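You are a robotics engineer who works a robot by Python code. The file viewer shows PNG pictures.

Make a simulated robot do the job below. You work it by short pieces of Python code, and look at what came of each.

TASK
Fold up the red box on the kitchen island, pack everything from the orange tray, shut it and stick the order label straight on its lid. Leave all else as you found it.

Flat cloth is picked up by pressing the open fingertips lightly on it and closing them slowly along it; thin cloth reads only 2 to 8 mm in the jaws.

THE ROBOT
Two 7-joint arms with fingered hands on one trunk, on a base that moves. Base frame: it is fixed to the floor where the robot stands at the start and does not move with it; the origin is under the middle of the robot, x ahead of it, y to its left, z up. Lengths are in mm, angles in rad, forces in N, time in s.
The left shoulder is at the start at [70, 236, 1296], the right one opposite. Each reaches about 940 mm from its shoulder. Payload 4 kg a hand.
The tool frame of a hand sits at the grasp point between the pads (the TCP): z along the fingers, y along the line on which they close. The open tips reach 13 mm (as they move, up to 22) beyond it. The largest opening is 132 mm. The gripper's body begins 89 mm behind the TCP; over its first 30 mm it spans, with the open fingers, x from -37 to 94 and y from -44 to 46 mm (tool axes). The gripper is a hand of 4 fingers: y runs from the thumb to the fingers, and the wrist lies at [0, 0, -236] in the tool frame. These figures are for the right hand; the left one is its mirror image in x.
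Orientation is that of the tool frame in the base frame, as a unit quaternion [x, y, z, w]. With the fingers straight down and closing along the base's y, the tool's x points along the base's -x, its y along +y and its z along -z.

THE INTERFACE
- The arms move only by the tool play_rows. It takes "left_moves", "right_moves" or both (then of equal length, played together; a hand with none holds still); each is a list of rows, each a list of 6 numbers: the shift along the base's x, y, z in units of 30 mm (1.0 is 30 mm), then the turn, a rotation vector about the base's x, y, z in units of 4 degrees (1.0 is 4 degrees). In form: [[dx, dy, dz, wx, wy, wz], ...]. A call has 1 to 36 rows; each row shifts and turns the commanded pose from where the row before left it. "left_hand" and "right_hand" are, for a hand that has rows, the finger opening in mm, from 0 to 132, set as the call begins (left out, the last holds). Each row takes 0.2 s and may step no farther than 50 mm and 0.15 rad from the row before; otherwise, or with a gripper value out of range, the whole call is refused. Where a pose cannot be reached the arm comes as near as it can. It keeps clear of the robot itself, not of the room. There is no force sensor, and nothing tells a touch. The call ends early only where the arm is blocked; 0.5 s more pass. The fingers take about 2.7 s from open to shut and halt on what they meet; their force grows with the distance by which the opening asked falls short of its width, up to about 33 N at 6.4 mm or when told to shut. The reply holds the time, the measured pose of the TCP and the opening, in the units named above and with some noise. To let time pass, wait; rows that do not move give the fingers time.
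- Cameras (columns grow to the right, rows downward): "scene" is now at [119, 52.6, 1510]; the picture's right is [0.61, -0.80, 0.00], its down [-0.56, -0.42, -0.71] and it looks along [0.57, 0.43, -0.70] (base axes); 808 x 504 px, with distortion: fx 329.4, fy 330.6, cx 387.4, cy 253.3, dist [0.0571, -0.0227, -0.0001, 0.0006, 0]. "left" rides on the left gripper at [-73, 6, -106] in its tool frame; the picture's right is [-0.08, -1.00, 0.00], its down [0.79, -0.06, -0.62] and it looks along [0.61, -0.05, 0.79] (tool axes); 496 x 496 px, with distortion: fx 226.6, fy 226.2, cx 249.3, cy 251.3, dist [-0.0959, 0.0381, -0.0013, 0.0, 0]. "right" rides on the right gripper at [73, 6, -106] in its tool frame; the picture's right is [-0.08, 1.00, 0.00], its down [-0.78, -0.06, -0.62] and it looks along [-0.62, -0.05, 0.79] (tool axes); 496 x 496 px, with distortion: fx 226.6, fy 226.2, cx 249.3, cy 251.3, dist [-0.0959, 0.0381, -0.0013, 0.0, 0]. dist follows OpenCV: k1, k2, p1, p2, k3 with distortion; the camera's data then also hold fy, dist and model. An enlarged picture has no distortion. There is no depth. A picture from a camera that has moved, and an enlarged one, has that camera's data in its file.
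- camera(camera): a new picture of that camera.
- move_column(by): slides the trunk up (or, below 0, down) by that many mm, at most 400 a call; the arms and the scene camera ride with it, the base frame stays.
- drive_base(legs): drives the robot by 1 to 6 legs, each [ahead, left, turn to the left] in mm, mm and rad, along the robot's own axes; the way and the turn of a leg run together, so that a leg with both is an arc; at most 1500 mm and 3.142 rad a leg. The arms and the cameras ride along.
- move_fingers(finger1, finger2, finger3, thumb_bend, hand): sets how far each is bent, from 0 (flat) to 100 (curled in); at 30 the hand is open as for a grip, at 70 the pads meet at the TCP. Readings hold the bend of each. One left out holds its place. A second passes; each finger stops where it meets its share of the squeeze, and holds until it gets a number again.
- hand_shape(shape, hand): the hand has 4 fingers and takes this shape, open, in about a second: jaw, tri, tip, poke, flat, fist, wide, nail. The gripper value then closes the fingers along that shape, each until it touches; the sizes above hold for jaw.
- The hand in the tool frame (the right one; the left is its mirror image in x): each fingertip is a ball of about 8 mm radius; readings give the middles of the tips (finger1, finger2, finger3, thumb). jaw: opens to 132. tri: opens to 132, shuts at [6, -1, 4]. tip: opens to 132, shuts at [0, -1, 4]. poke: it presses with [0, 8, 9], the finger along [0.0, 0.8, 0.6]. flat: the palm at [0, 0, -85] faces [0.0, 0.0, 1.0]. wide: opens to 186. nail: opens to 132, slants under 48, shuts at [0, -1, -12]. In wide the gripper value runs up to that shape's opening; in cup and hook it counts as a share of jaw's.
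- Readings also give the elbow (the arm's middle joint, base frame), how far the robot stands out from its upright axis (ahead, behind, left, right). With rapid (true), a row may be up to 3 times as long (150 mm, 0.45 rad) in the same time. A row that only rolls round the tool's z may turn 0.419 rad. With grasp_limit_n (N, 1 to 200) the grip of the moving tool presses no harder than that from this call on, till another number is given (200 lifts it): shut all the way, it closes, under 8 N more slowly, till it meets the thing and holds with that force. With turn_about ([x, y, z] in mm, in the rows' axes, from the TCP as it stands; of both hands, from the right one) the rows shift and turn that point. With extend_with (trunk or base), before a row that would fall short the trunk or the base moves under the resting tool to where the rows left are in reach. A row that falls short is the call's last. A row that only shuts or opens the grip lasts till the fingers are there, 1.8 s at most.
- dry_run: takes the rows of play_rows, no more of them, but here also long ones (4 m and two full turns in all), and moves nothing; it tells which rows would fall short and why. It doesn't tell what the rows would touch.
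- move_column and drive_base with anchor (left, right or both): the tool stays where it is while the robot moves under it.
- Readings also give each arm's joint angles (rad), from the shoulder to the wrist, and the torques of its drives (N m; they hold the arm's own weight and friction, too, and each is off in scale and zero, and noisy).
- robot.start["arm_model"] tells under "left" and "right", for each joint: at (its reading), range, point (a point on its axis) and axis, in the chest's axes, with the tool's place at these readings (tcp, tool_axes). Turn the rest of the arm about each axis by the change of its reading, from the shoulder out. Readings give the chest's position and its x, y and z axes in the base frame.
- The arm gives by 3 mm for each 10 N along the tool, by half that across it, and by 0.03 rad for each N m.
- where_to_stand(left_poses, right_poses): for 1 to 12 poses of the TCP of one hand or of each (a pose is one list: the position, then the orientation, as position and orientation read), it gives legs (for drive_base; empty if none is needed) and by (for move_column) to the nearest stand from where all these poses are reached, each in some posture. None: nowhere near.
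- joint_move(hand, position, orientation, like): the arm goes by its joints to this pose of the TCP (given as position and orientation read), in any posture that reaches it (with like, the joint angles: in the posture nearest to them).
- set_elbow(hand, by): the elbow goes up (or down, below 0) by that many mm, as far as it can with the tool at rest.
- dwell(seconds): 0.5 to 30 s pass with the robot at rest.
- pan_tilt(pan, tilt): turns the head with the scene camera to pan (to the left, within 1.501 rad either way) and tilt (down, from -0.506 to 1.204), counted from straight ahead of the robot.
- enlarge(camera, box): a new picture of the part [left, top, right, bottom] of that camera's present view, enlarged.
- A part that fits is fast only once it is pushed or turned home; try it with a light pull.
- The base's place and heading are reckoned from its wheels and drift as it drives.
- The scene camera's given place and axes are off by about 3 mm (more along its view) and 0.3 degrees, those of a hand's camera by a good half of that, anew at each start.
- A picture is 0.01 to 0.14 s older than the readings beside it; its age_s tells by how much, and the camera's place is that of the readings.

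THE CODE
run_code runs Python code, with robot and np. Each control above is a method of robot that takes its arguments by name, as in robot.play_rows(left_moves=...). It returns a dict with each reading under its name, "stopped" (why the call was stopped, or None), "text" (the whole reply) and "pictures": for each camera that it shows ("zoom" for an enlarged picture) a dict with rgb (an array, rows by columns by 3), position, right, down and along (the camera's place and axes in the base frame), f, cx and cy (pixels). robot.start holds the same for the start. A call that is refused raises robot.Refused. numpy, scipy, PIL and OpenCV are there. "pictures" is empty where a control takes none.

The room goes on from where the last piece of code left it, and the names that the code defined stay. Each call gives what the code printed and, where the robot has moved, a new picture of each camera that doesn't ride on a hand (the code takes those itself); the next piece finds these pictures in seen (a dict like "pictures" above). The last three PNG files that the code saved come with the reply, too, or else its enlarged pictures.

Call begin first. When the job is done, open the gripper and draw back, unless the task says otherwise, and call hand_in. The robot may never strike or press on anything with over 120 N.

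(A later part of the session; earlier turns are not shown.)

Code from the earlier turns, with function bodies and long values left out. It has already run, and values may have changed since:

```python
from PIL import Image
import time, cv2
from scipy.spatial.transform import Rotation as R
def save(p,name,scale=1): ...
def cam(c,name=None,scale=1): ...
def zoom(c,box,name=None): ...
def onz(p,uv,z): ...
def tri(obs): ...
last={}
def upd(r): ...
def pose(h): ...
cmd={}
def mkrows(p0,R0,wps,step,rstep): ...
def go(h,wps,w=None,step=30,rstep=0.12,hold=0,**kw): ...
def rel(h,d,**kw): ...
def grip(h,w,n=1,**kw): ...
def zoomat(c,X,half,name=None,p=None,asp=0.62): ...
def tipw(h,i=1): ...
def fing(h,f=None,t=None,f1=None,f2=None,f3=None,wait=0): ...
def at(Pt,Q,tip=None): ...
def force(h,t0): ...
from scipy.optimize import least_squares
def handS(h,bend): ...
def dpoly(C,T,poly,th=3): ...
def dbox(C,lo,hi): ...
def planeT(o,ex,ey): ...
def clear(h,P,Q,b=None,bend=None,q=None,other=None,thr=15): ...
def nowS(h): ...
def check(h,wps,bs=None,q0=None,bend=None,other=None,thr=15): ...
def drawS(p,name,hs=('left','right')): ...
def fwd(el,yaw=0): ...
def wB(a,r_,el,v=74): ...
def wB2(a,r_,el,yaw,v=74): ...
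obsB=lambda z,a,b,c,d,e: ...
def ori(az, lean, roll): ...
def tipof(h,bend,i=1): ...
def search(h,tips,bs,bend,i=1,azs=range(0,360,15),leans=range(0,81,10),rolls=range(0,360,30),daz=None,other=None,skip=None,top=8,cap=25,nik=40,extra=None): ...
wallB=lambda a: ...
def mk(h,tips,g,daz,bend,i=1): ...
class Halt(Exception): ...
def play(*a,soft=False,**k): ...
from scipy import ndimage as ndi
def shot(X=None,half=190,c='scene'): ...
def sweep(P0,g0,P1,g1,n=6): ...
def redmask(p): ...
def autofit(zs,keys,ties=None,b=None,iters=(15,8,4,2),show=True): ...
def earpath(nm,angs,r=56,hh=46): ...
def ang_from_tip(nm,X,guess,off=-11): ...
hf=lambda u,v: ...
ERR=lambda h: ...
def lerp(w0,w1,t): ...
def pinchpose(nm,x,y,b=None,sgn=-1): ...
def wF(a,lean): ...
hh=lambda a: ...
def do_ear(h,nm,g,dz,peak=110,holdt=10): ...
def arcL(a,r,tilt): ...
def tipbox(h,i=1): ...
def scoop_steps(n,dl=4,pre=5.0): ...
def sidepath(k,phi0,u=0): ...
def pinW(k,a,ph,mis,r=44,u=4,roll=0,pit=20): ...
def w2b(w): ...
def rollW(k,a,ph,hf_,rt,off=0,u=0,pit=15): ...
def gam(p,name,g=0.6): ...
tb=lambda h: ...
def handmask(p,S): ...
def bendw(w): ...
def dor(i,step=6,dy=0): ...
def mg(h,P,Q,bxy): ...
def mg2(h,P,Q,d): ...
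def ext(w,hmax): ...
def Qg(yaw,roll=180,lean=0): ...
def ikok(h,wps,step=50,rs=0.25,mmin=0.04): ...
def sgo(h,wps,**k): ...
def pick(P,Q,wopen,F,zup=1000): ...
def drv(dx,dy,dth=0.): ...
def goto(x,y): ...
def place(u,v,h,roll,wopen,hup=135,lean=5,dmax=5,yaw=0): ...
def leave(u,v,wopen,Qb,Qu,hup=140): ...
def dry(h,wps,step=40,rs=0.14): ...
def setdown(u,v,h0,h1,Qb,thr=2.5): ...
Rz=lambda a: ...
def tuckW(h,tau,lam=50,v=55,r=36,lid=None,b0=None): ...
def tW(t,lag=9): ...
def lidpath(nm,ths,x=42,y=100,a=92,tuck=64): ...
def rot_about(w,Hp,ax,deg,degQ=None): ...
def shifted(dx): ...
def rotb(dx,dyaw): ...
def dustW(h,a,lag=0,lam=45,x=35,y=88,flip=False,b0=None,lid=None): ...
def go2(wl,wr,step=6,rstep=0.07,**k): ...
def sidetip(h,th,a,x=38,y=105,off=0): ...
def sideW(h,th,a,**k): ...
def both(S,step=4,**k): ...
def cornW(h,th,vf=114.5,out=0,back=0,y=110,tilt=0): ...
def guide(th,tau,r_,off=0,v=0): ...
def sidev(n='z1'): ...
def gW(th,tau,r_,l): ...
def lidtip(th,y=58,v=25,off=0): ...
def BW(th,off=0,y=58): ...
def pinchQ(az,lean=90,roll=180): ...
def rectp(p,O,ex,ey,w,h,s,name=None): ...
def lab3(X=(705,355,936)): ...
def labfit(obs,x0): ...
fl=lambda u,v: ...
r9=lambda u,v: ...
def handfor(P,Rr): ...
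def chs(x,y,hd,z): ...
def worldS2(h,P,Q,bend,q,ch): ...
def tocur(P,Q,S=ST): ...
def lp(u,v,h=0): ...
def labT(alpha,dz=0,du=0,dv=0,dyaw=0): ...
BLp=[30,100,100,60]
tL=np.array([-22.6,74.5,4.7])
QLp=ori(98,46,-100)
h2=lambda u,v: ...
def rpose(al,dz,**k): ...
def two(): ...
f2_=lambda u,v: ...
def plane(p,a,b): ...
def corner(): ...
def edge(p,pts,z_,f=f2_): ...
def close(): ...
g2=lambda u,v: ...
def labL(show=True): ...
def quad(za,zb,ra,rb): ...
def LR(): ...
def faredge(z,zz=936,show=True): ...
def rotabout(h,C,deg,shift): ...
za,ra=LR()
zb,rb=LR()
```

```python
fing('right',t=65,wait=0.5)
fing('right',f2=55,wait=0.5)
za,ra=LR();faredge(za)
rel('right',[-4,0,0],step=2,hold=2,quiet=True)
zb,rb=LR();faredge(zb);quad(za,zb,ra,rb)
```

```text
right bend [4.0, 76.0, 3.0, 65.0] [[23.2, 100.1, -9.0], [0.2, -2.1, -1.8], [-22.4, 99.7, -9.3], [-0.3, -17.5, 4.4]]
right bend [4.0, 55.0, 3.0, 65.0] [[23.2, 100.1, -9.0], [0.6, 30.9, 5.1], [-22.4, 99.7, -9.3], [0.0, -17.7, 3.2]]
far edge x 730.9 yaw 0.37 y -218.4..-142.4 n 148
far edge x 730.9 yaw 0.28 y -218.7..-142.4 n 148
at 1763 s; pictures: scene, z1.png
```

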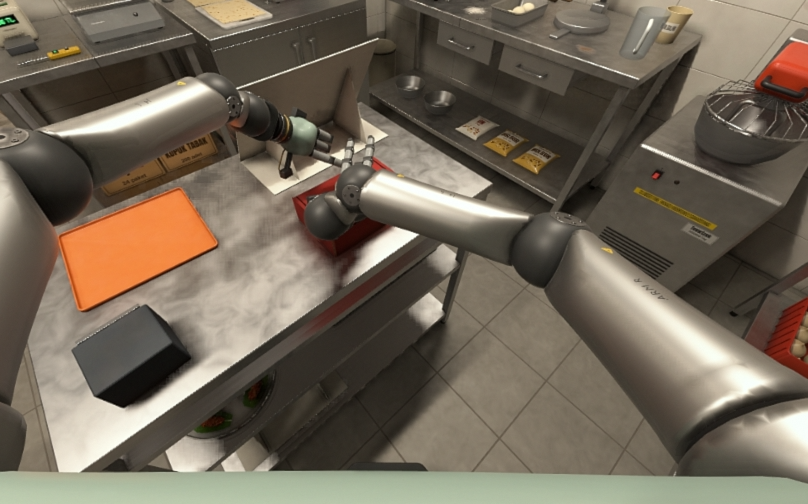

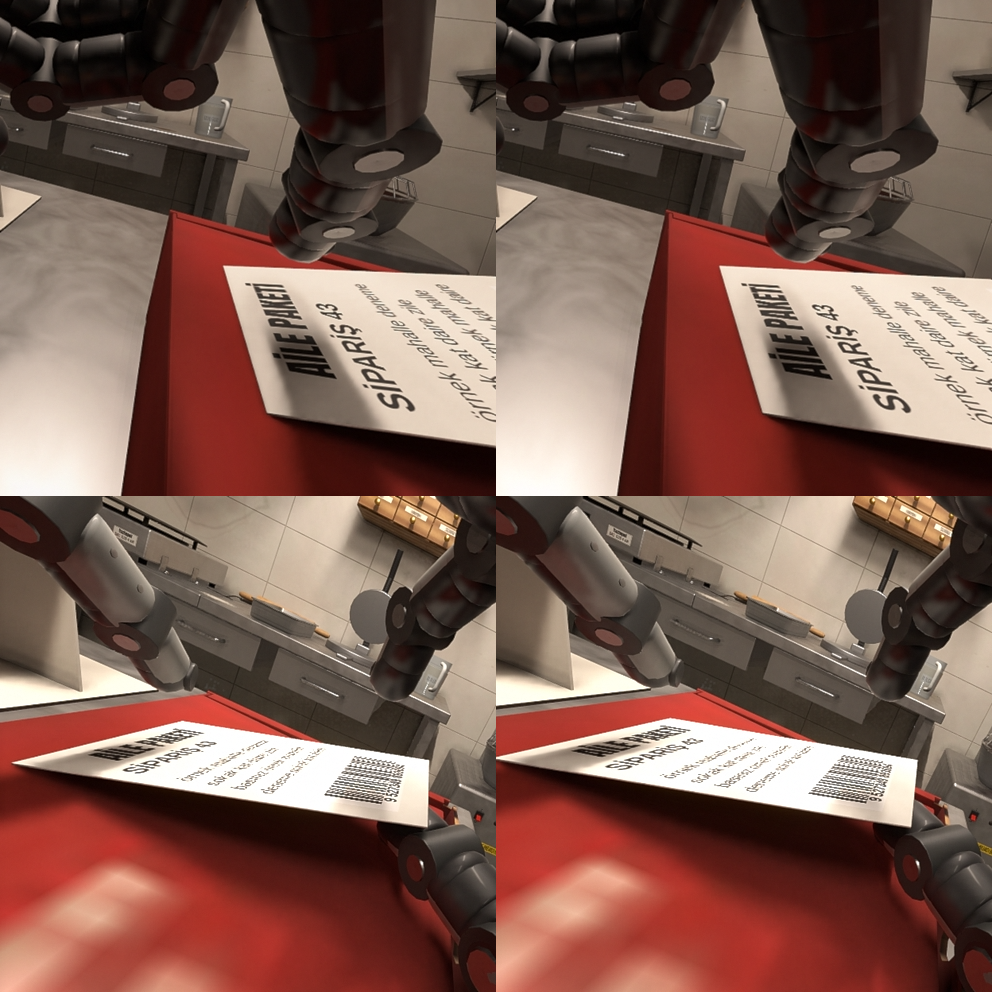

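```python
rel('right',[-3,0,0],step=2,hold=2,quiet=True)
za,ra=LR();k=faredge(za)
assert k[1]>729
w=[(cmd['right'][0]+[-32,0,1],cmd['right'][1])]
print(clear('right',*w[0]),ikok('right',w))
go('right',w,step=17,hold=3)
zb,rb=LR();faredge(zb);quad(za,zb,ra,rb)
pr=cam('right');Image.fromarray(np.rot90(pr['rgb'])).resize((744,744),Image.LANCZOS).save('r.png')
```

```text
far edge x 730.7 yaw 0.12 y -219.0..-142.4 n 148
F/thd:14 0.403570287990374
t=1764.8 stopped=None
 left p=[798.9, -174.5, 977.6] y=[-0.96 -0.26  0.13] z=[ 0.1  -0.71 -0.7 ] w=87.8 fingers
 right p=[591.5, -171.0, 973.3] y=[ 0.47 -0.22  0.85] z=[ 0.48 -0.75 -0.46] w=105.2 fingers
   right err [-2.3 -1.  -0.8] [ 0.1  0.2 -0.1] q [ 1.08  0.1  -1.31  1.47 -0.95 -1.62  2.11]
far edge x 732.0 yaw -1.92 y -217.4..-142.5 n 141
at 1765 s; pictures: scene, z1.png, r.png
```

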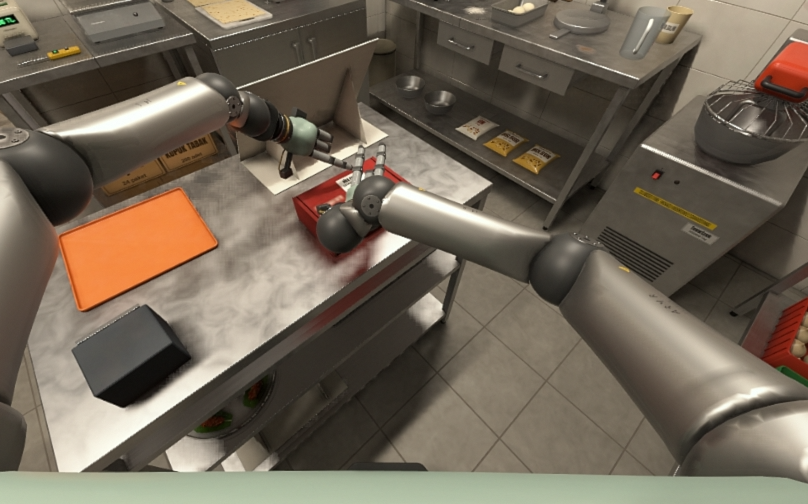

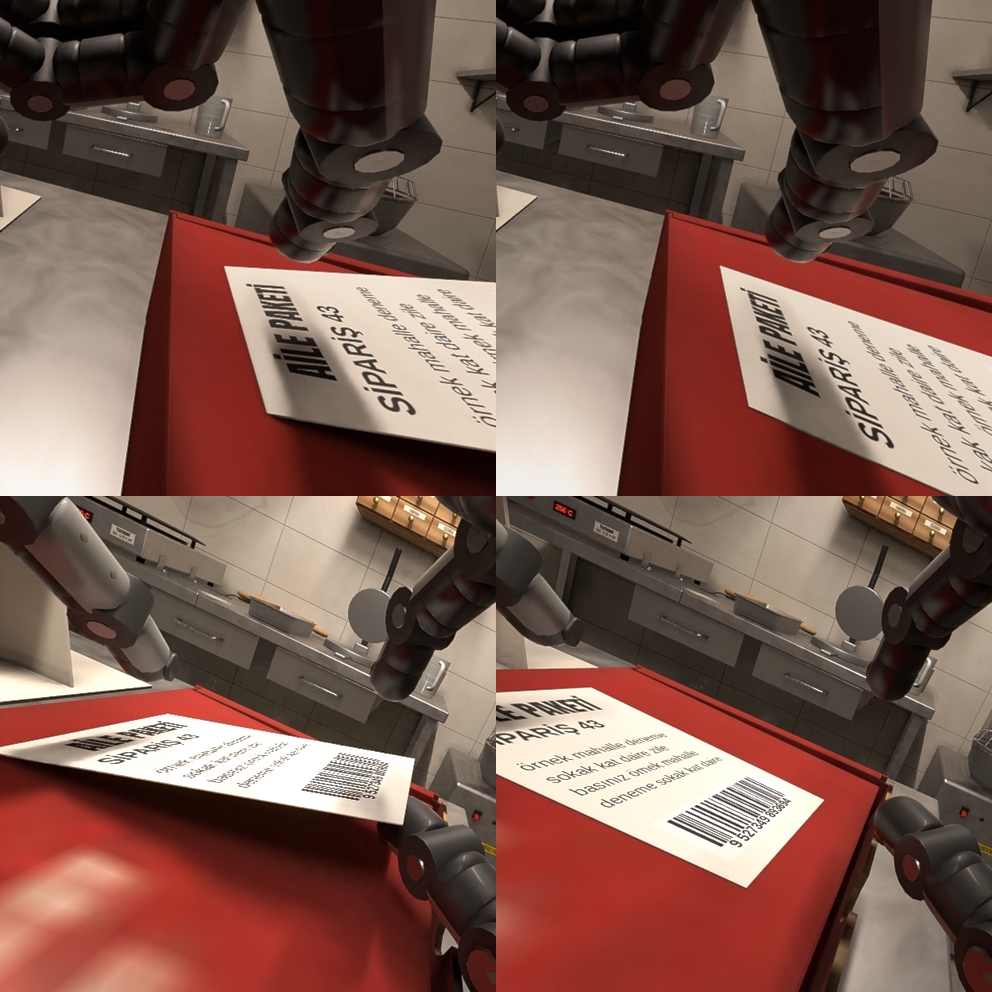

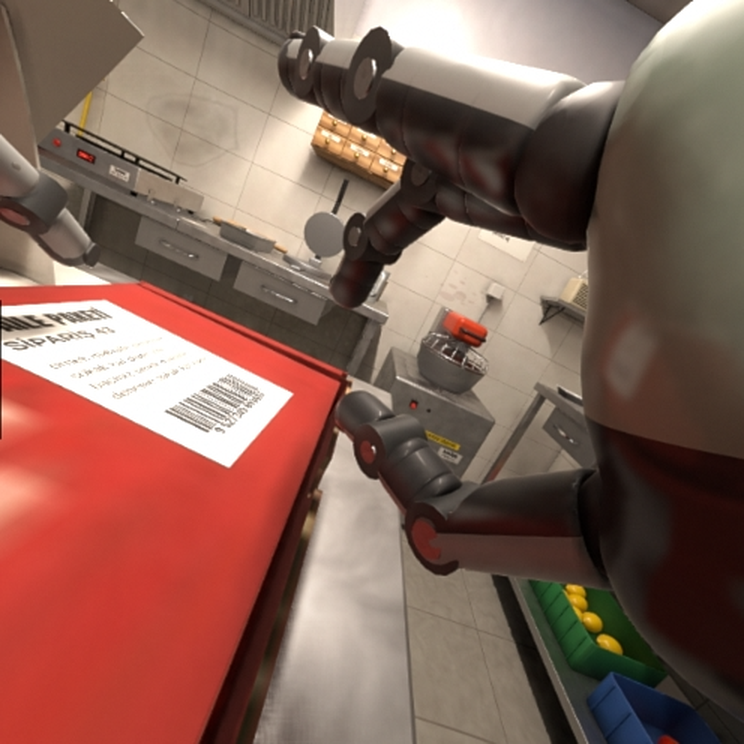

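```python
P,Q=cmd['right']
w=[(P+[-15,0,90],Q),(np.array([560,-380,1100.]),ori(150,55,180))]
qs=check('right',mkrows(P,Q,w,70,0.3),thr=25,other=nowS('left'));r=dry('right',w);assert 'every row' in r['text']
go('right',w,step=20)
wl=[(cmd['left'][0]+[0,60,110],QLp)];check('left',wl,thr=40,other=nowS('right'));sgo('left',wl,step=20,hold=2)
zs=shot(half=70);save(zs,'z0')
zl=zoom('left',[0,0,260,260]);save(zl,'z1',2)
```

```text
0 [ 586. -170. 1019.] ik0/0.00 [ 1.02  0.09 -1.13  1.53 -1.02 -1.71  2.01] m0.29 | 
1 [ 579. -170. 1064.] ik0/0.00 [ 0.96  0.05 -0.94  1.6  -1.07 -1.82  1.88] m0.19 | 
2 [ 574. -223. 1073.] ik0/0.00 [ 0.99  0.18 -0.86  1.65 -1.13 -1.59  1.86] m0.34 | 
3 [ 569. -275. 1082.] ik0/0.00 [ 1.06  0.35 -0.87  1.66 -1.1  -1.31  1.84] m0.37 | 
4 [ 565. -328. 1091.] ik0/0.00 [ 1.13  0.49 -0.88  1.61 -1.   -1.02  1.75] m0.46 | 
5 [ 560. -380. 1100.] ik0/0.00 [ 1.16  0.57 -0.85  1.49 -0.95 -0.77  1.61] m0.51 | 
9 every row is in reach
right fingertips at the last pose, as now bent (base frame): [[614.0, -386.0, 1187.0], [579.0, -392.0, 1123.0], [591.0, -426.0, 1187.0], [553.0, -377.0, 1083.0]]
t=1769.0 stopped=None
 left p=[796.9, -176.5, 977.7] y=[-0.96 -0.26  0.13] z=[ 0.1  -0.71 -0.7 ] w=87.8 fingers
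 right p=[560.1, -382.5, 1099.2] y=[ 0.5  -0.29  0.82] z=[ 0.71 -0.41 -0.57] w=105.2 fingers
   right err [ 0.1 -2.5 -0.8] [-0.  -0.1  0.2] q [ 1.12  0.55 -0.77  1.5  -0.98 -0.8   1.57]
0 [ 799. -115. 1088.] ik0/0.00 [ 1.72  0.69 -1.72  1.17 -0.75  0.25  0.1 ] m0.71 | 
t=1771.0 stopped=None
 left p=[798.5, -117.0, 1087.2] y=[-0.96 -0.26  0.13] z=[ 0.1  -0.71 -0.7 ] w=87.8 fingers
 right p=[560.5, -382.6, 1099.1] y=[ 0.5  -0.29  0.82] z=[ 0.71 -0.41 -0.57] w=105.2 fingers
   left err [-0.7 -2.2 -0.7] [0. 0. 0.] q [ 1.71  0.69 -1.69  1.19 -0.77  0.23  0.1 ]
at 1771 s; pictures: scene, z0.png, z1.png
```

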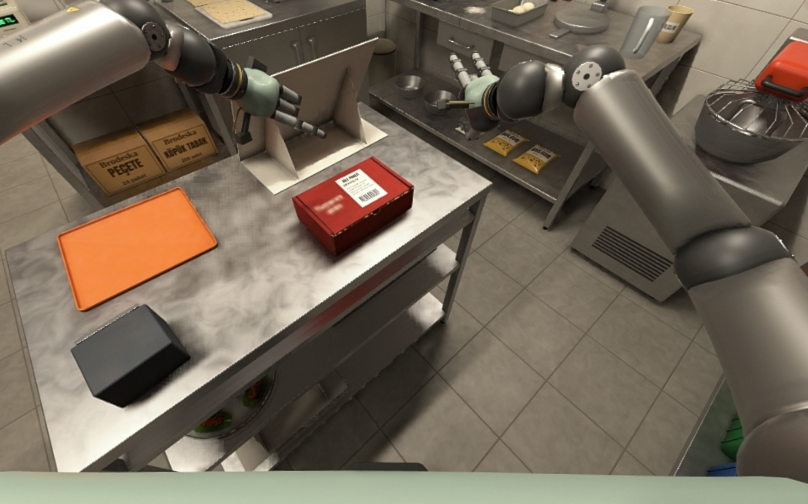

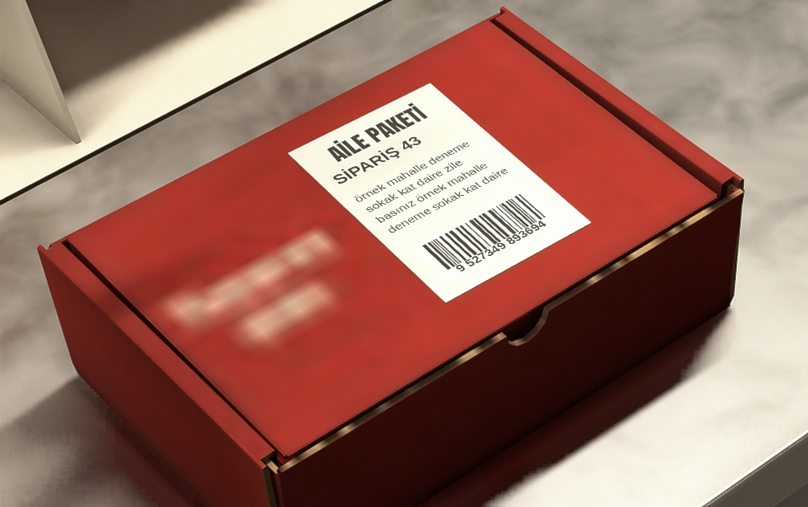

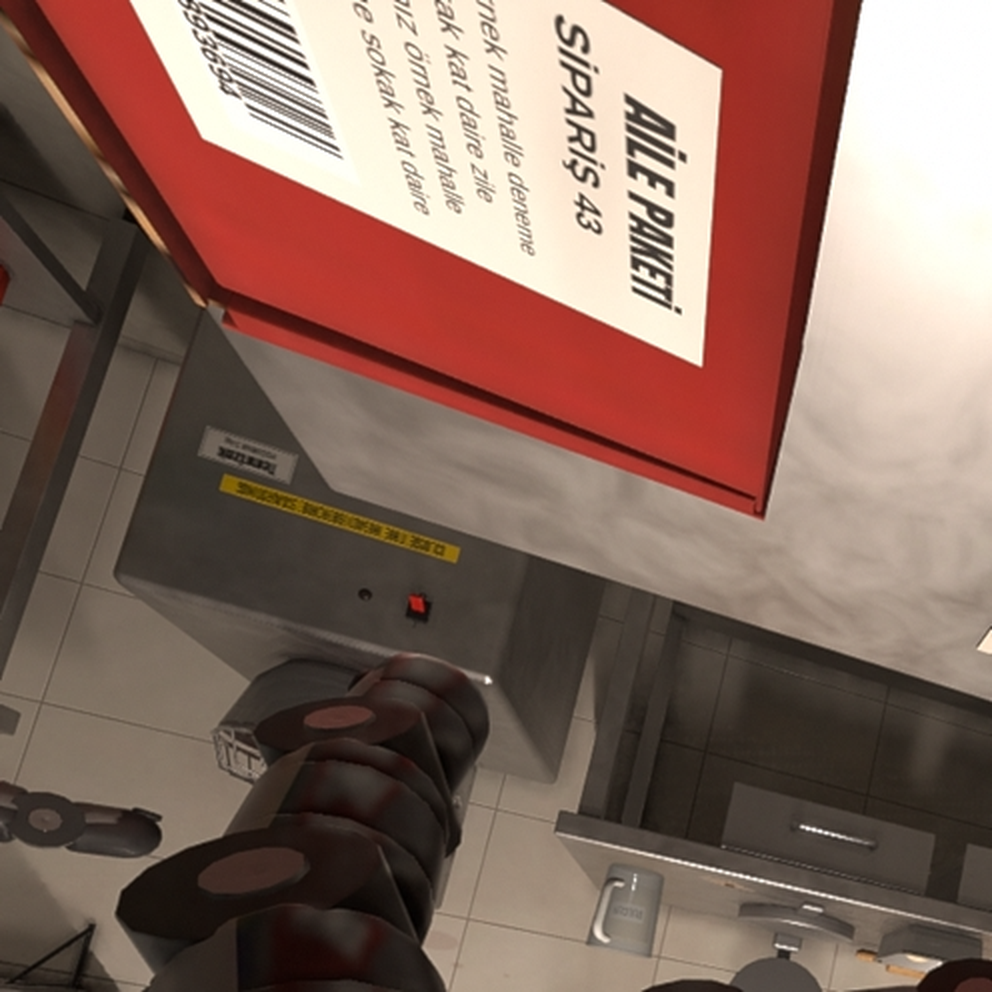

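```python
def meas(z,lid,lab,name='z2'):
    H=cv2.getPerspectiveTransform(np.float32(lid),np.float32([[-112,-77.5],[112,-77.5],[112,77.5],[-112,77.5]]))
    L=cv2.perspectiveTransform(np.float32([lab]),H)[0];print(L.round(1),'centre',L.mean(0).round(1))
    print('angles',[round(float(np.degrees(np.arctan2(*(L[(i+1)%4]-L[i])[::-1]))-90*i+180)%360-180,2) for i in range(4)])
    S=np.array([[4,0,520],[0,4,380],[0,0,1.]]);Image.fromarray(cv2.warpPerspective(z['rgb'],S@H,(1040,760),flags=cv2.INTER_CUBIC)).save(name+'.png')
meas(zs,[(66,241),(494,19),(720,195),(283,457)],[(288,153),(431,83),(591,222),(446,302)])
for uv in [(288,153),(431,83),(591,222),(446,302)]:print(onz(zs,uv,934).round(1))
print(tri([(zs,(288,153)),(zl,h2(723,70))]),tri([(zs,(431,83)),(zl,h2(702,367))]),tri([(zs,(591,222)),(zl,h2(202,137))]))
```

```text
[[-11.8 -63. ]
 [ 62.8 -60.2]
 [ 59.6  54.5]
 [-15.   52.3]] centre [23.9 -4.1]
angles [2.15, 1.6, 1.72, 1.59]
[ 735.4 -151.2  934. ]
[ 732.  -227.2  934. ]
[ 615.9 -219.8  934. ]
[ 618.9 -144.7  934. ]
(array([ 731.52 , -147.191,  935.666]), [2.6, 2.6]) (array([ 728.851, -224.191,  935.194]), [1.8, 1.8]) (array([ 614.455, -217.563,  934.093]), [1.8, 1.8])
at 1771 s; pictures: z2.png
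```

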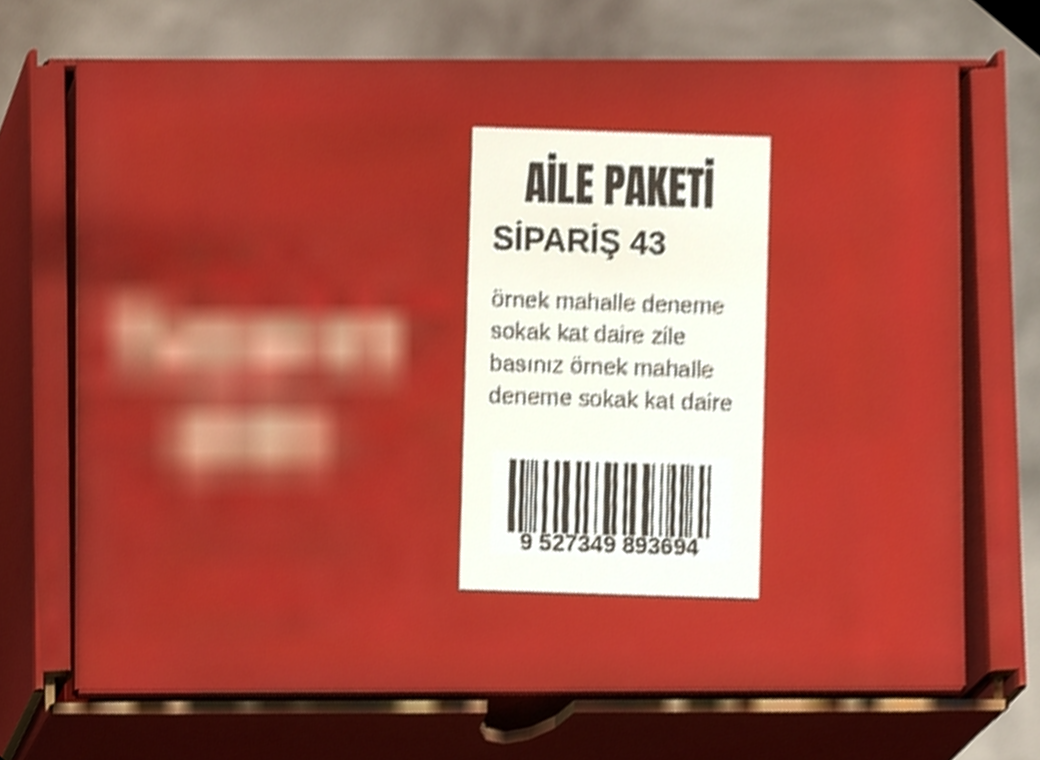

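```python
def labpose(z=None,show=True):
    z=z or shot(half=70);g=z['rgb'].astype(float)
    m=(g[...,1]>0.8*g[...,0])&(g[...,1]>70);red=(g[...,1]<0.5*g[...,0])&(g[...,0]>40)
    e=m&ndi.binary_dilation(red,iterations=2)&~ndi.binary_erosion(m)
    yy,xx=np.where(e);X=np.array([onz(z,(u,v),934) for u,v in zip(xx,yy)])[:,:2]
    X=X[(np.abs(X[:,0]-675)<68)&(np.abs(X[:,1]+185)<52)]
    def res(x):
        c,s=np.cos(x[2]),np.sin(x[2]);D=X-x[:2];a=np.abs(D@[c,s])-x[3];b=np.abs(D@[-s,c])-x[4];return np.maximum(a,b)
    x=np.array([675.5,-185.7,-0.04,58,38])
    for fs in(3,1,.4):x=least_squares(res,x,loss='cauchy',f_scale=fs).x
    if show:print('label',x[:2].round(1),'yaw %.2f'%np.degrees(x[2]),x[3:].round(1),'n',(np.abs(res(x))<1).sum())
    return z,x
_,x_0=labpose(zs)
print([np.degrees(np.arctan2(*(onz(zs,a_,z1)-onz(zs,b_,z2))[1::-1])).round(2) for a_,b_,z1,z2 in(((66,241),(494,19),934,934),((283,457),(720,195),934,934),((66,241),(283,457),934,934),((494,19),(720,195),934,934))])
T=np.array([718,-233.,950])
wl=[at(T+[0,10,50],QLp,tL),at(T,QLp,tL)]
ql=check('left',wl+[at(T-[0,0,7],QLp,tL)],thr=25,other=nowS('right'),bend=BLp)
```

```text
label [ 675.7 -185.4] yaw -3.19 [58.2 37.7] n 572
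[np.float64(89.61), np.float64(89.38), np.float64(-1.02), np.float64(-2.36)]
0 [ 795. -215. 1010.] ik0/0.00 [ 1.56  0.32 -1.76  0.69 -0.64  0.33  0.05] m0.66 | 
1 [ 795. -225.  960.] ik0/0.00 [ 1.48  0.23 -1.79  0.53 -0.56  0.39  0.02] m0.49 | lid/f1tip:5
2 [ 795. -225.  953.] ik0/0.00 [ 1.47  0.22 -1.8   0.51 -0.55  0.4   0.02] m0.47 | lid/f1tip:-2 lid/f1m:12 B/cam:24
at 1771 s; pictures: none, as the robot has not moved
```

```python
go('left',wl,step=12,hold=2,quiet=True);print(tipw('left',0))
rel('left',T+[0,0,-2]-tipw('left',0),step=3,hold=2,quiet=True);tqL=np.array(last['left_joint torques']);print(tipw('left',0))
def tipz():
    a=zoomat('left',tipw('left',0),45);b=zoomat('scene',tipw('left',0),35);return np.hstack([a['rgb'][::-1,::-1],b['rgb'][:496,150:650]])
ims=[tipz()]
rel('left',[0,0,-2.5],step=3,hold=2,quiet=True);print(tipw('left',0),force('left',tqL).round(1));ims.append(tipz())
Image.fromarray(np.vstack(ims)).save('z1.png');z,x_=labpose()
```

```text
[ 718.277 -233.059  947.273]
[ 717.761 -233.433  947.167]
[ 717.361 -232.733  945.667] [-0.5  1.3  1.2]
label [ 675.7 -185.3] yaw -3.14 [58.2 37.6] n 567
at 1777 s; pictures: scene, z1.png
```

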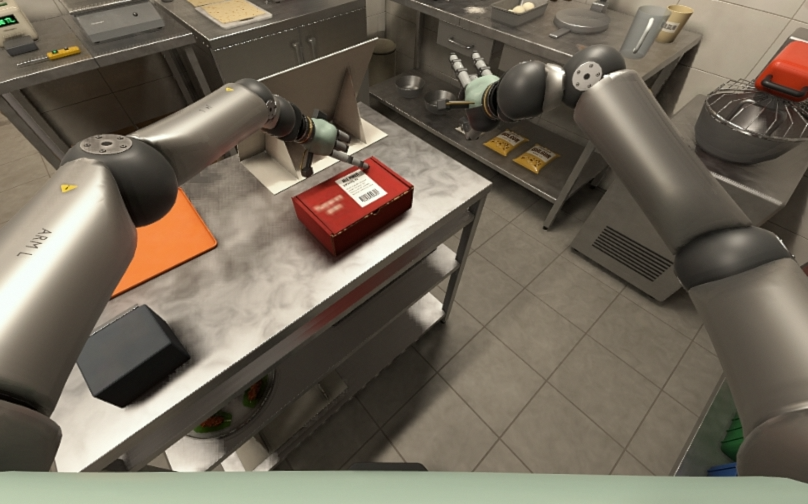

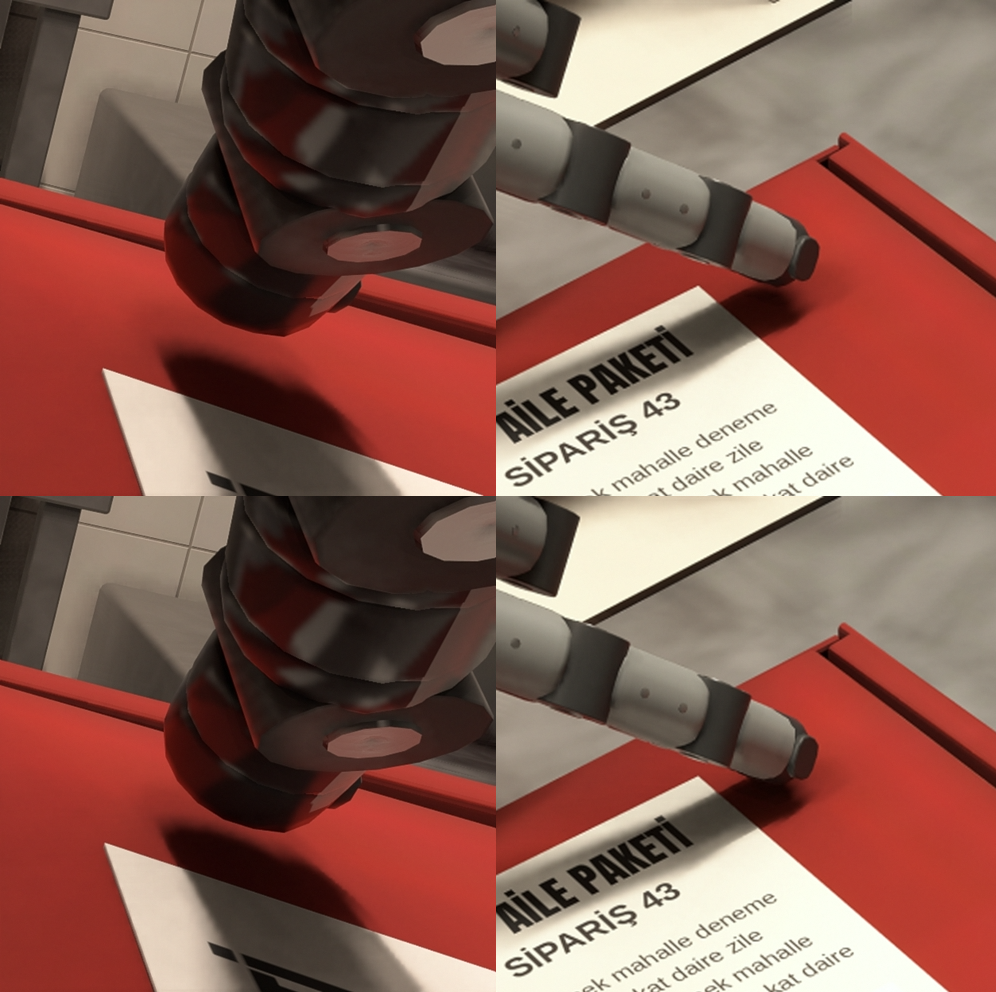

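```python
ims=[]
for d in(-2.2,-1.2):
    rel('left',[0,0,d],step=3,hold=2,quiet=True);print(tipw('left',0),force('left',tqL).round(1));ims.append(tipz())
Image.fromarray(np.vstack(ims)).save('z1.png');z,x_=labpose()
```

```text
[ 716.761 -232.633  943.767] [ 1.4 -2.8 -1.5]
[ 717.761 -231.833  941.667] [-1.2  1.3  1.5]
label [ 675.8 -185.3] yaw -3.14 [58.2 37.6] n 562
at 1778 s; pictures: scene, z1.png
```

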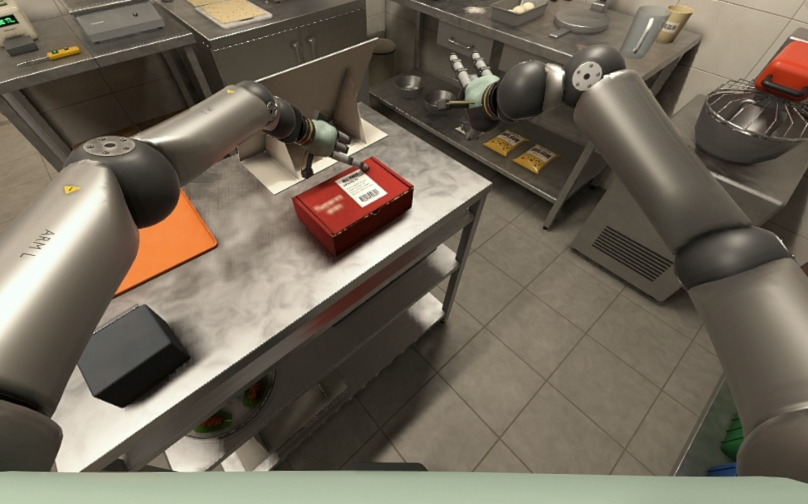

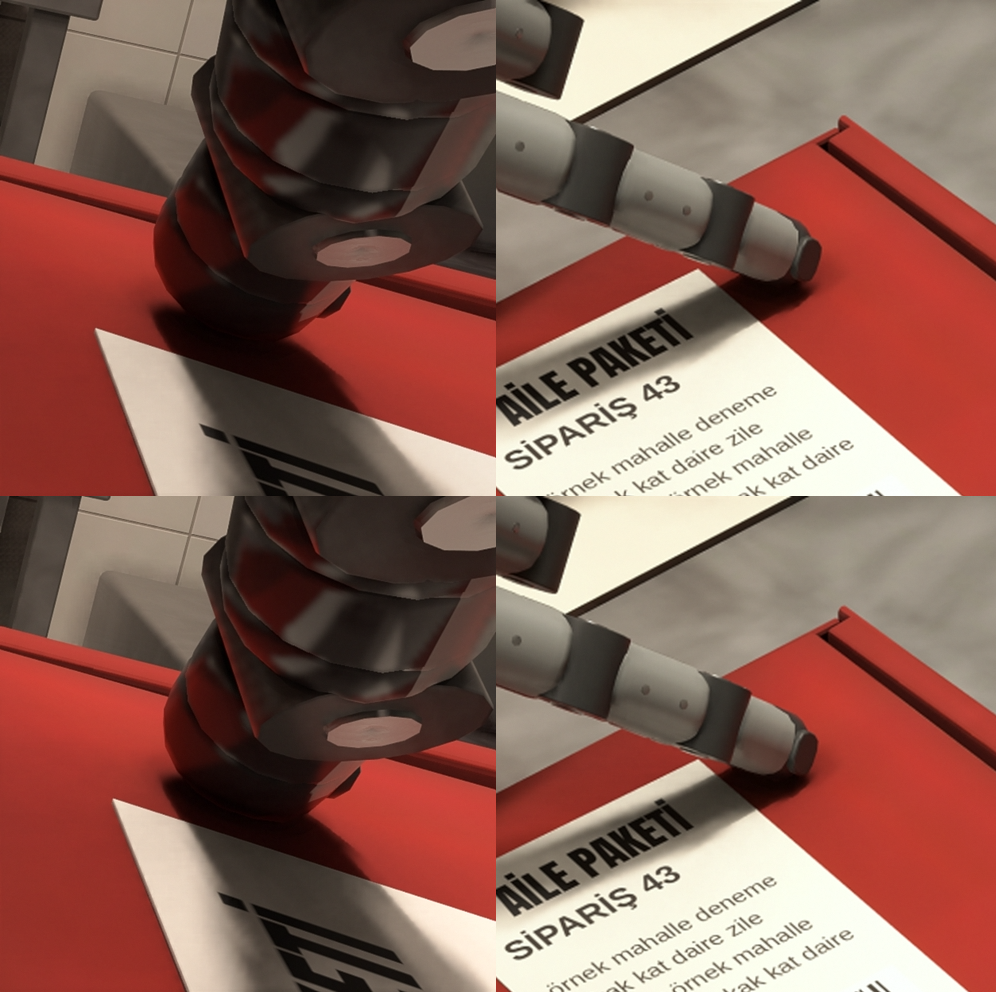

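```python
for i in range(8):
    rel('left',[0,1.3,0],step=3,hold=2,quiet=True);print(tipw('left',0).round(1),force('left',tqL).round(1),end=' ');z,x_=labpose()
    if np.degrees(x_[2])>-1.75:break
Image.fromarray(tipz()).save('z1.png')
```

```text
[ 717.8 -231.9  941.6] [-0.4 -0.3  0.7] label [ 675.8 -185.3] yaw -3.13 [58.2 37.6] n 563
[ 717.8 -230.5  942.2] [-0.3  1.3  1.7] label [ 675.8 -185.4] yaw -3.14 [58.2 37.6] n 553
[ 717.7 -227.8  943.5] [ 0.9 -1.  -0.6] label [ 675.7 -185.2] yaw -3.11 [58.2 37.6] n 539
[ 717.7 -227.9  943.1] [-0.8  1.   1.4] label [ 675.7 -185.3] yaw -3.11 [58.2 37.6] n 538
[ 716.  -225.   944.6] [-0.   0.5  0.1] label [ 675.6 -185.4] yaw -3.11 [58.2 37.6] n 532
[ 715.8 -224.6  944.2] [ 0.5 -1.6 -0.1] label [ 675.7 -185.3] yaw -3.11 [58.2 37.6] n 537
[ 717.1 -223.6  942.5] [ 0.1 -0.5  0.5] label [ 675.6 -185.2] yaw -3.12 [58.2 37.6] n 534
[ 716.4 -221.6  942.2] [-0.5  1.7  1.4] label [ 675.  -184.1] yaw -2.44 [58.2 37.6] n 537
at 1784 s; pictures: scene, z1.png
```

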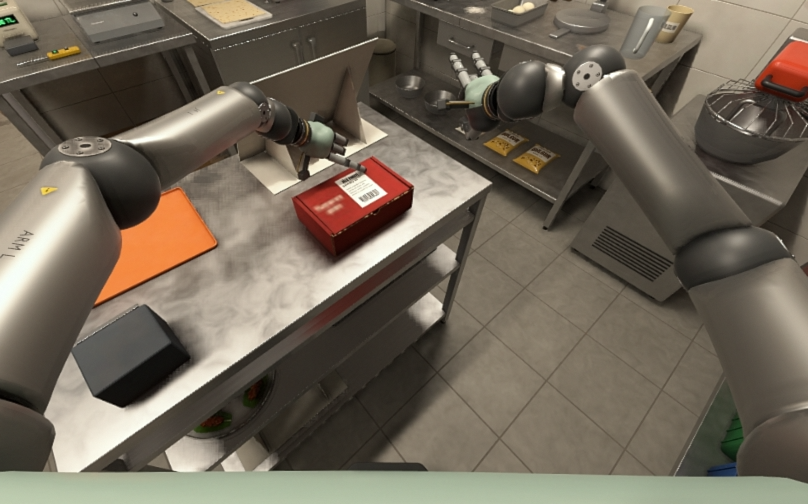

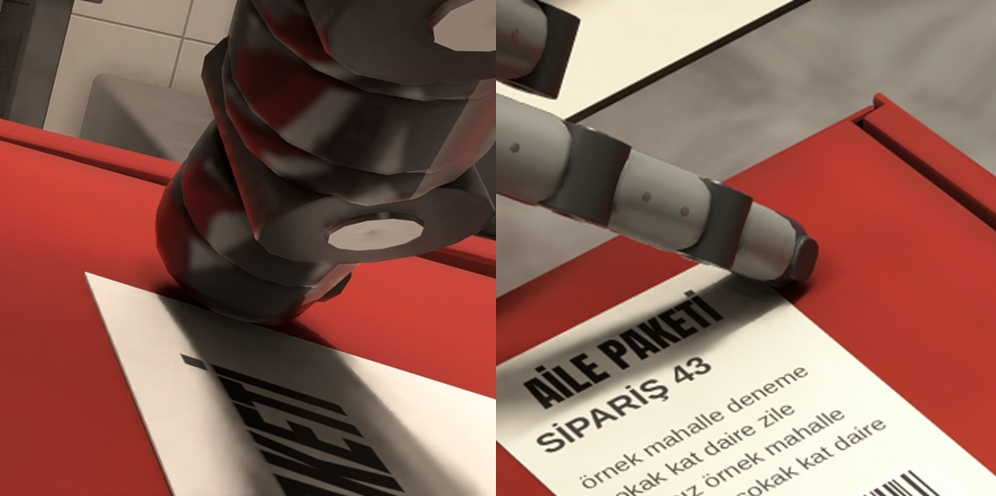

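```python
for i in range(6):
    rel('left',[0,0.9,-0.1],step=3,hold=2,quiet=True);print(tipw('left',0).round(1),force('left',tqL).round(1),end=' ');z,x_=labpose()
    if np.degrees(x_[2])>-1.6:break
rel('left',[0,-1,12],step=4,hold=2,quiet=True)
z,x_=labpose();save(z,'z0')
```

```text
[ 716.6 -221.5  942.8] [ 0.7 -0.2 -0.1] label [ 674.9 -183.8] yaw -2.38 [58.2 37.6] n 544
[ 716.6 -220.4  943.2] [-0.7  1.1  1.2] label [ 674.9 -183.8] yaw -2.39 [58.2 37.6] n 537
[ 717.5 -219.6  942.7] [0.1 0.4 0.5] label [ 674.6 -183.3] yaw -2.23 [58.1 37.6] n 543
[ 717.6 -219.5  942.7] [ 0.5 -0.8 -0.2] label [ 674.7 -183.1] yaw -2.23 [58.1 37.6] n 535
[ 716.3 -218.3  942.8] [-0.8  1.   1.7] label [ 674.7 -182.3] yaw -2.10 [58.1 37.6] n 535
[ 717.1 -217.6  943.3] [-0.2  0.1  1.2] label [ 674.7 -181.3] yaw -2.15 [58.1 37.6] n 535
label [ 674.8 -181.4] yaw -2.19 [58.2 37.7] n 580
at 1790 s; pictures: scene, z0.png
```

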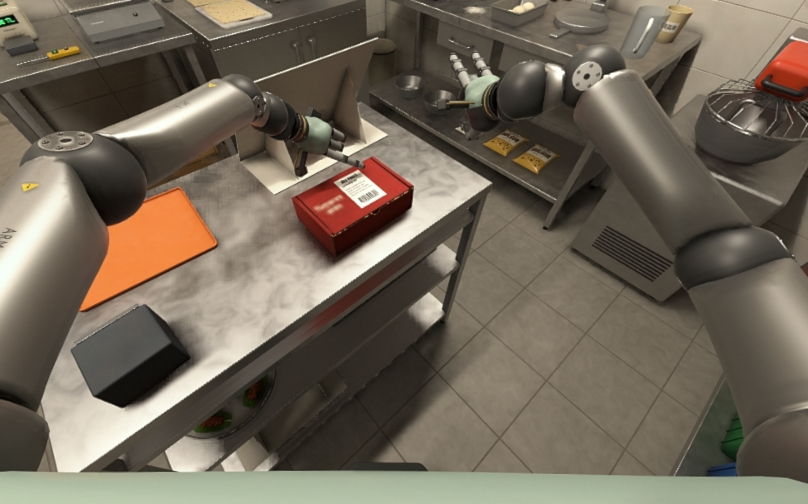

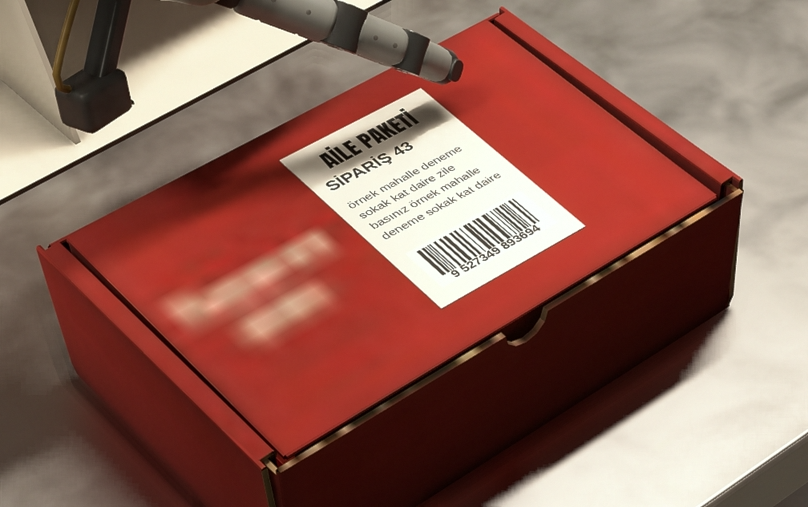

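```python
meas(z,[(66,241),(494,19),(720,195),(283,457)],[(280,160),(422,87),(585,227),(440,308)])
QP=ori(110,30,-85)
C0=np.array([674.0,-180.5,942.0])
pts=[(0,0),(-42,-25),(-42,25),(42,25),(42,-25),(0,-25),(0,25),(-42,0),(42,0)]
wl=[at(C0+[0,0,25],QP,tL)]+[at(C0+[-u,-v,-8],QP,tL) for u,v in pts[:5]]
ql=check('left',wl,thr=25,other=nowS('right'),bend=BLp)
```

```text
[[-17.  -61.5]
 [ 58.2 -60.6]
 [ 55.8  55.2]
 [-18.9  53.4]] centre [19.5 -3.4]
angles [0.71, 1.18, 1.39, 0.97]
0 [ 750. -177.  986.] ik0/0.00 [ 1.65  0.31 -1.81  0.89 -0.92  0.12  0.08] m0.55 | lid/f1tip:22
1 [ 750. -177.  953.] ik0/0.00 [ 1.59  0.3  -1.82  0.87 -0.87  0.11  0.07] m0.60 | lid/f1tip:-8 lid/f1m:8 B/thtip:19
2 [ 792. -152.  953.] ik0/0.00 [ 1.59  0.32 -1.85  0.76 -0.86  0.2  -0.01] m0.61 | lid/f1tip:-8 lid/f1m:8
3 [ 792. -202.  953.] ik0/0.00 [ 1.54 -0.02 -2.2   0.23 -0.73  0.59  0.11] m0.20 | lid/f1tip:-8 lid/f1m:8
4 [ 708. -202.  953.] ik0/0.00 [ 1.37  0.25 -1.22  0.84 -1.1  -0.33 -0.21] m0.37 | lid/f1tip:-8 lid/f1m:8 B/thtip:16
5 [ 708. -152.  953.] ik0/0.00 [ 1.31  0.42 -1.18  1.11 -1.15 -0.38 -0.12] m0.31 | lid/f1tip:-8 lid/f1m:8 B/thtip:16 tuck/f1tip:24
at 1790 s; pictures: z2.png
```

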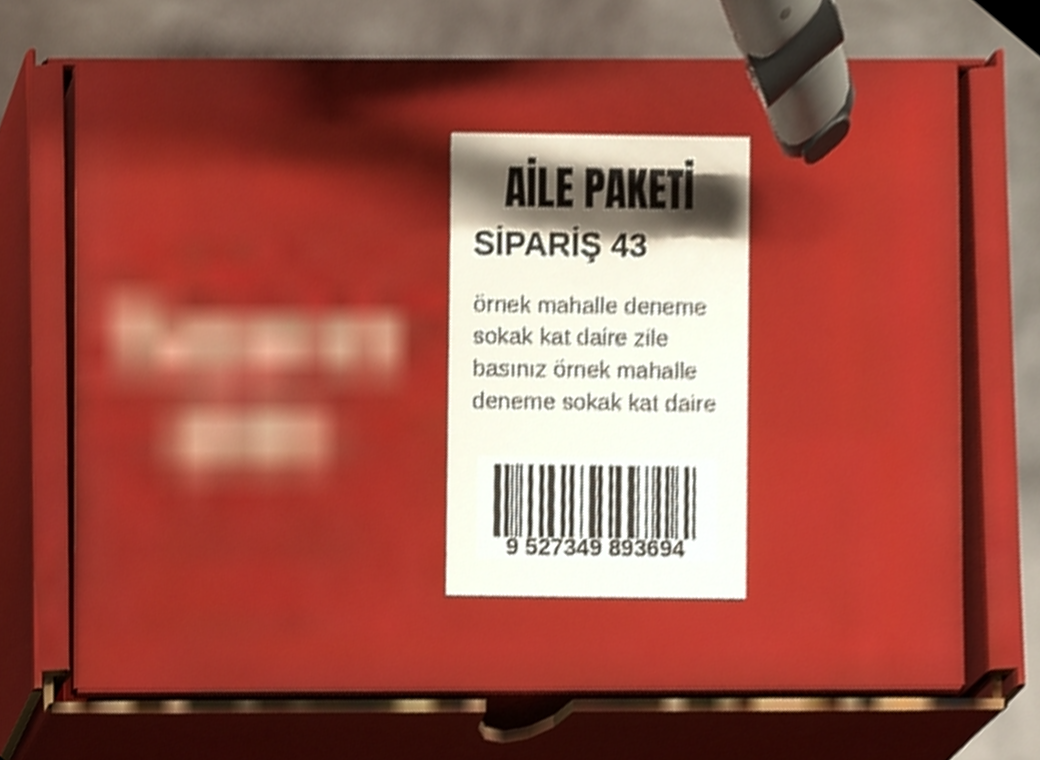

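```python
go('left',[at(tipw('left',0)+[0,0,12],QLp,tL),at(C0+[0,0,14],QP,tL)],step=10,rstep=0.06,hold=2,quiet=True)
rel('left',C0+[0,0,3]-tipw('left',0),step=4,hold=2,quiet=True)
def tqm(h,n=3):
    o=[]
    for _ in range(n):grip(h,None,quiet=True);o.append(last[h+'_joint torques'])
    return np.mean(o,0)
tqL=tqm('left');print(tipw('left',0));Ptop=cmd['left'][0].copy()
for i in range(6):
    rel('left',[0,0,-2],step=3,hold=2,quiet=True);f=force('left',tqL);print(tipw('left',0).round(1),f.round(1),last['left_bend'][0],end=' ');z,x_=labpose()
    if f[2]>9 or abs(np.degrees(x_[2])+1.8)>1.2:break
save(z,'z0');Image.fromarray(tipz()).save('z1.png')
```

```text
[ 674.61  -179.537  946.236]
[ 673.7 -179.   943.4] [ 0.7 -0.9 -0.9] 30.0 label [ 674.7 -181.4] yaw -2.19 [58.1 37.7] n 538
[ 674.6 -178.7  941.7] [-0.5  1.1  2.8] 29.0 label [ 674.7 -181.2] yaw -2.19 [58.1 37.7] n 534
[ 674.9 -179.2  940.1] [0.3 1.8 4.6] 29.0 label [ 674.6 -181.3] yaw -2.22 [58.2 37.7] n 537
[ 669.  -179.1  942.5] [-1.9  1.4  3.4] 27.0 label [ 674.6 -181.3] yaw -2.22 [58.1 37.7] n 532
[ 670.6 -178.8  940.9] [-1.1  0.9  5.6] 26.0 label [ 674.7 -181.4] yaw -2.22 [58.2 37.7] n 533
[ 669.3 -179.3  940.7] [-1.7  3.   9.2] 26.0 label [ 674.6 -181.3] yaw -2.24 [58.2 37.7] n 529
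at 1800 s; pictures: scene, z0.png, z1.png
```

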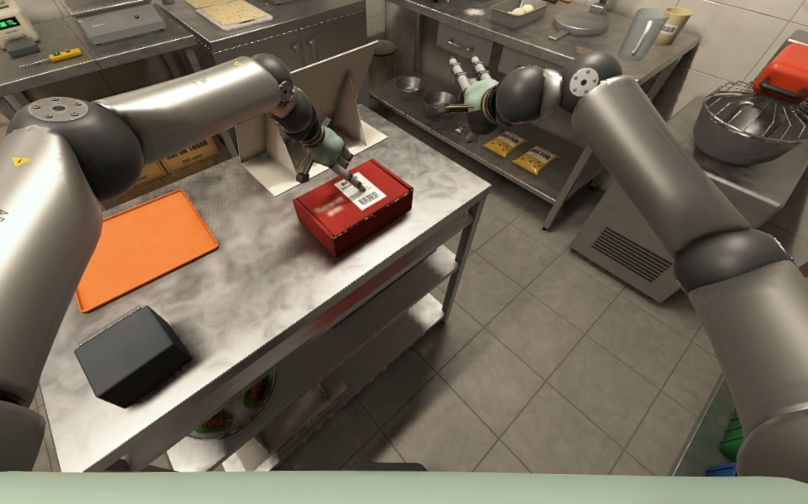

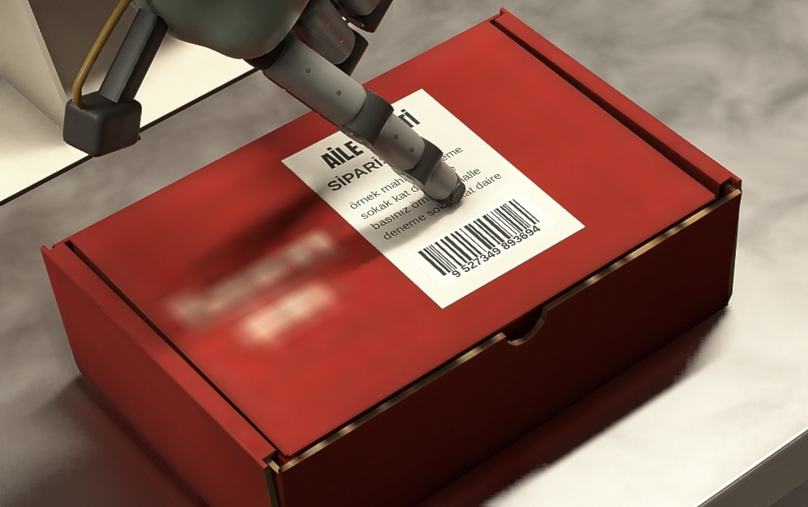

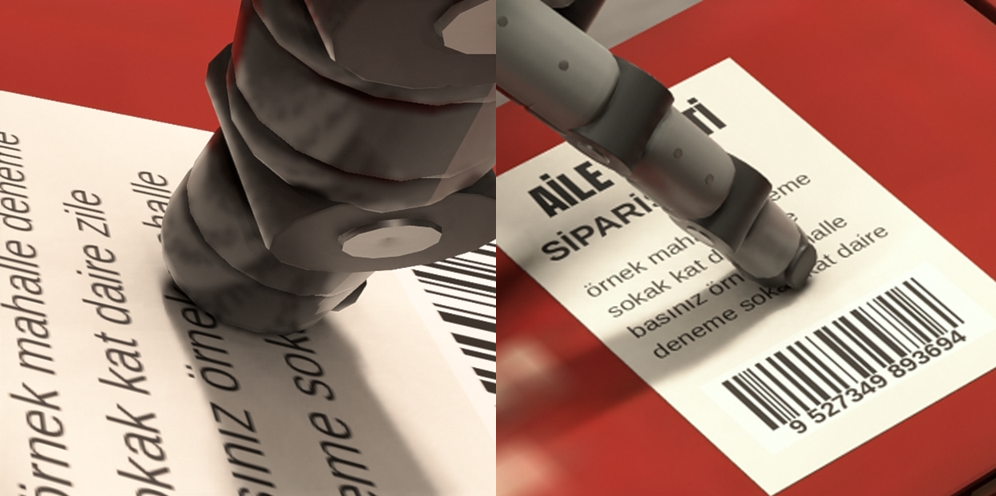

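```python
upd(robot.dwell(seconds=1.5))
go('left',(Ptop+[0,0,5],QP),step=5,quiet=True)
def pressat(u,v,fmax=8.5):
    P=Ptop+np.array([-u+2,-v-1,0.])+[0,0,-u*0.012]
    sgo('left',[(cmd['left'][0]*[1,1,0]+[0,0,Ptop[2]+6],QP),(P+[0,0,6],QP),(P,QP)],step=15,hold=2,quiet=True)
    t0=tqm('left',2);rel('left',[0,0,-8],step=3,hold=1,quiet=True)
    for i in range(4):
        rel('left',[0,0,-2],step=3,hold=2,quiet=True);f=force('left',t0)
        if f[2]>fmax:break
    upd(robot.dwell(seconds=1.0));f=force('left',t0)
    print((u,v),tipw('left',0).round(1),'depth',(P[2]-cmd['left'][0][2]).round(1),f.round(1),last['left_bend'][0])
    go('left',(P+[0,0,6],QP),step=6,quiet=True)
for u,v in[(-42,-26),(-42,0),(-42,24),(0,26)]:pressat(u,v)
z,x_=labpose();save(z,'z0')
```

```text
(-42, -26) [ 721.3 -155.5  942.1] depth 10.0 [ 2.7  0.8 11.3] 31.0
(-42, 0) [ 720.6 -180.3  943.6] depth 10.0 [ 2.7 -0.3 10.4] 31.0
(-42, 24) [ 720.9 -202.4  942.2] depth 10.0 [ 2.1  0.6 11.5] 31.0
(0, 26) [ 679.  -206.4  941.8] depth 10.0 [ 2.7  0.5 10.1] 31.0
label [ 674.6 -181.1] yaw -2.02 [58.1 37.6] n 507
at 1828 s; pictures: scene, z0.png
```

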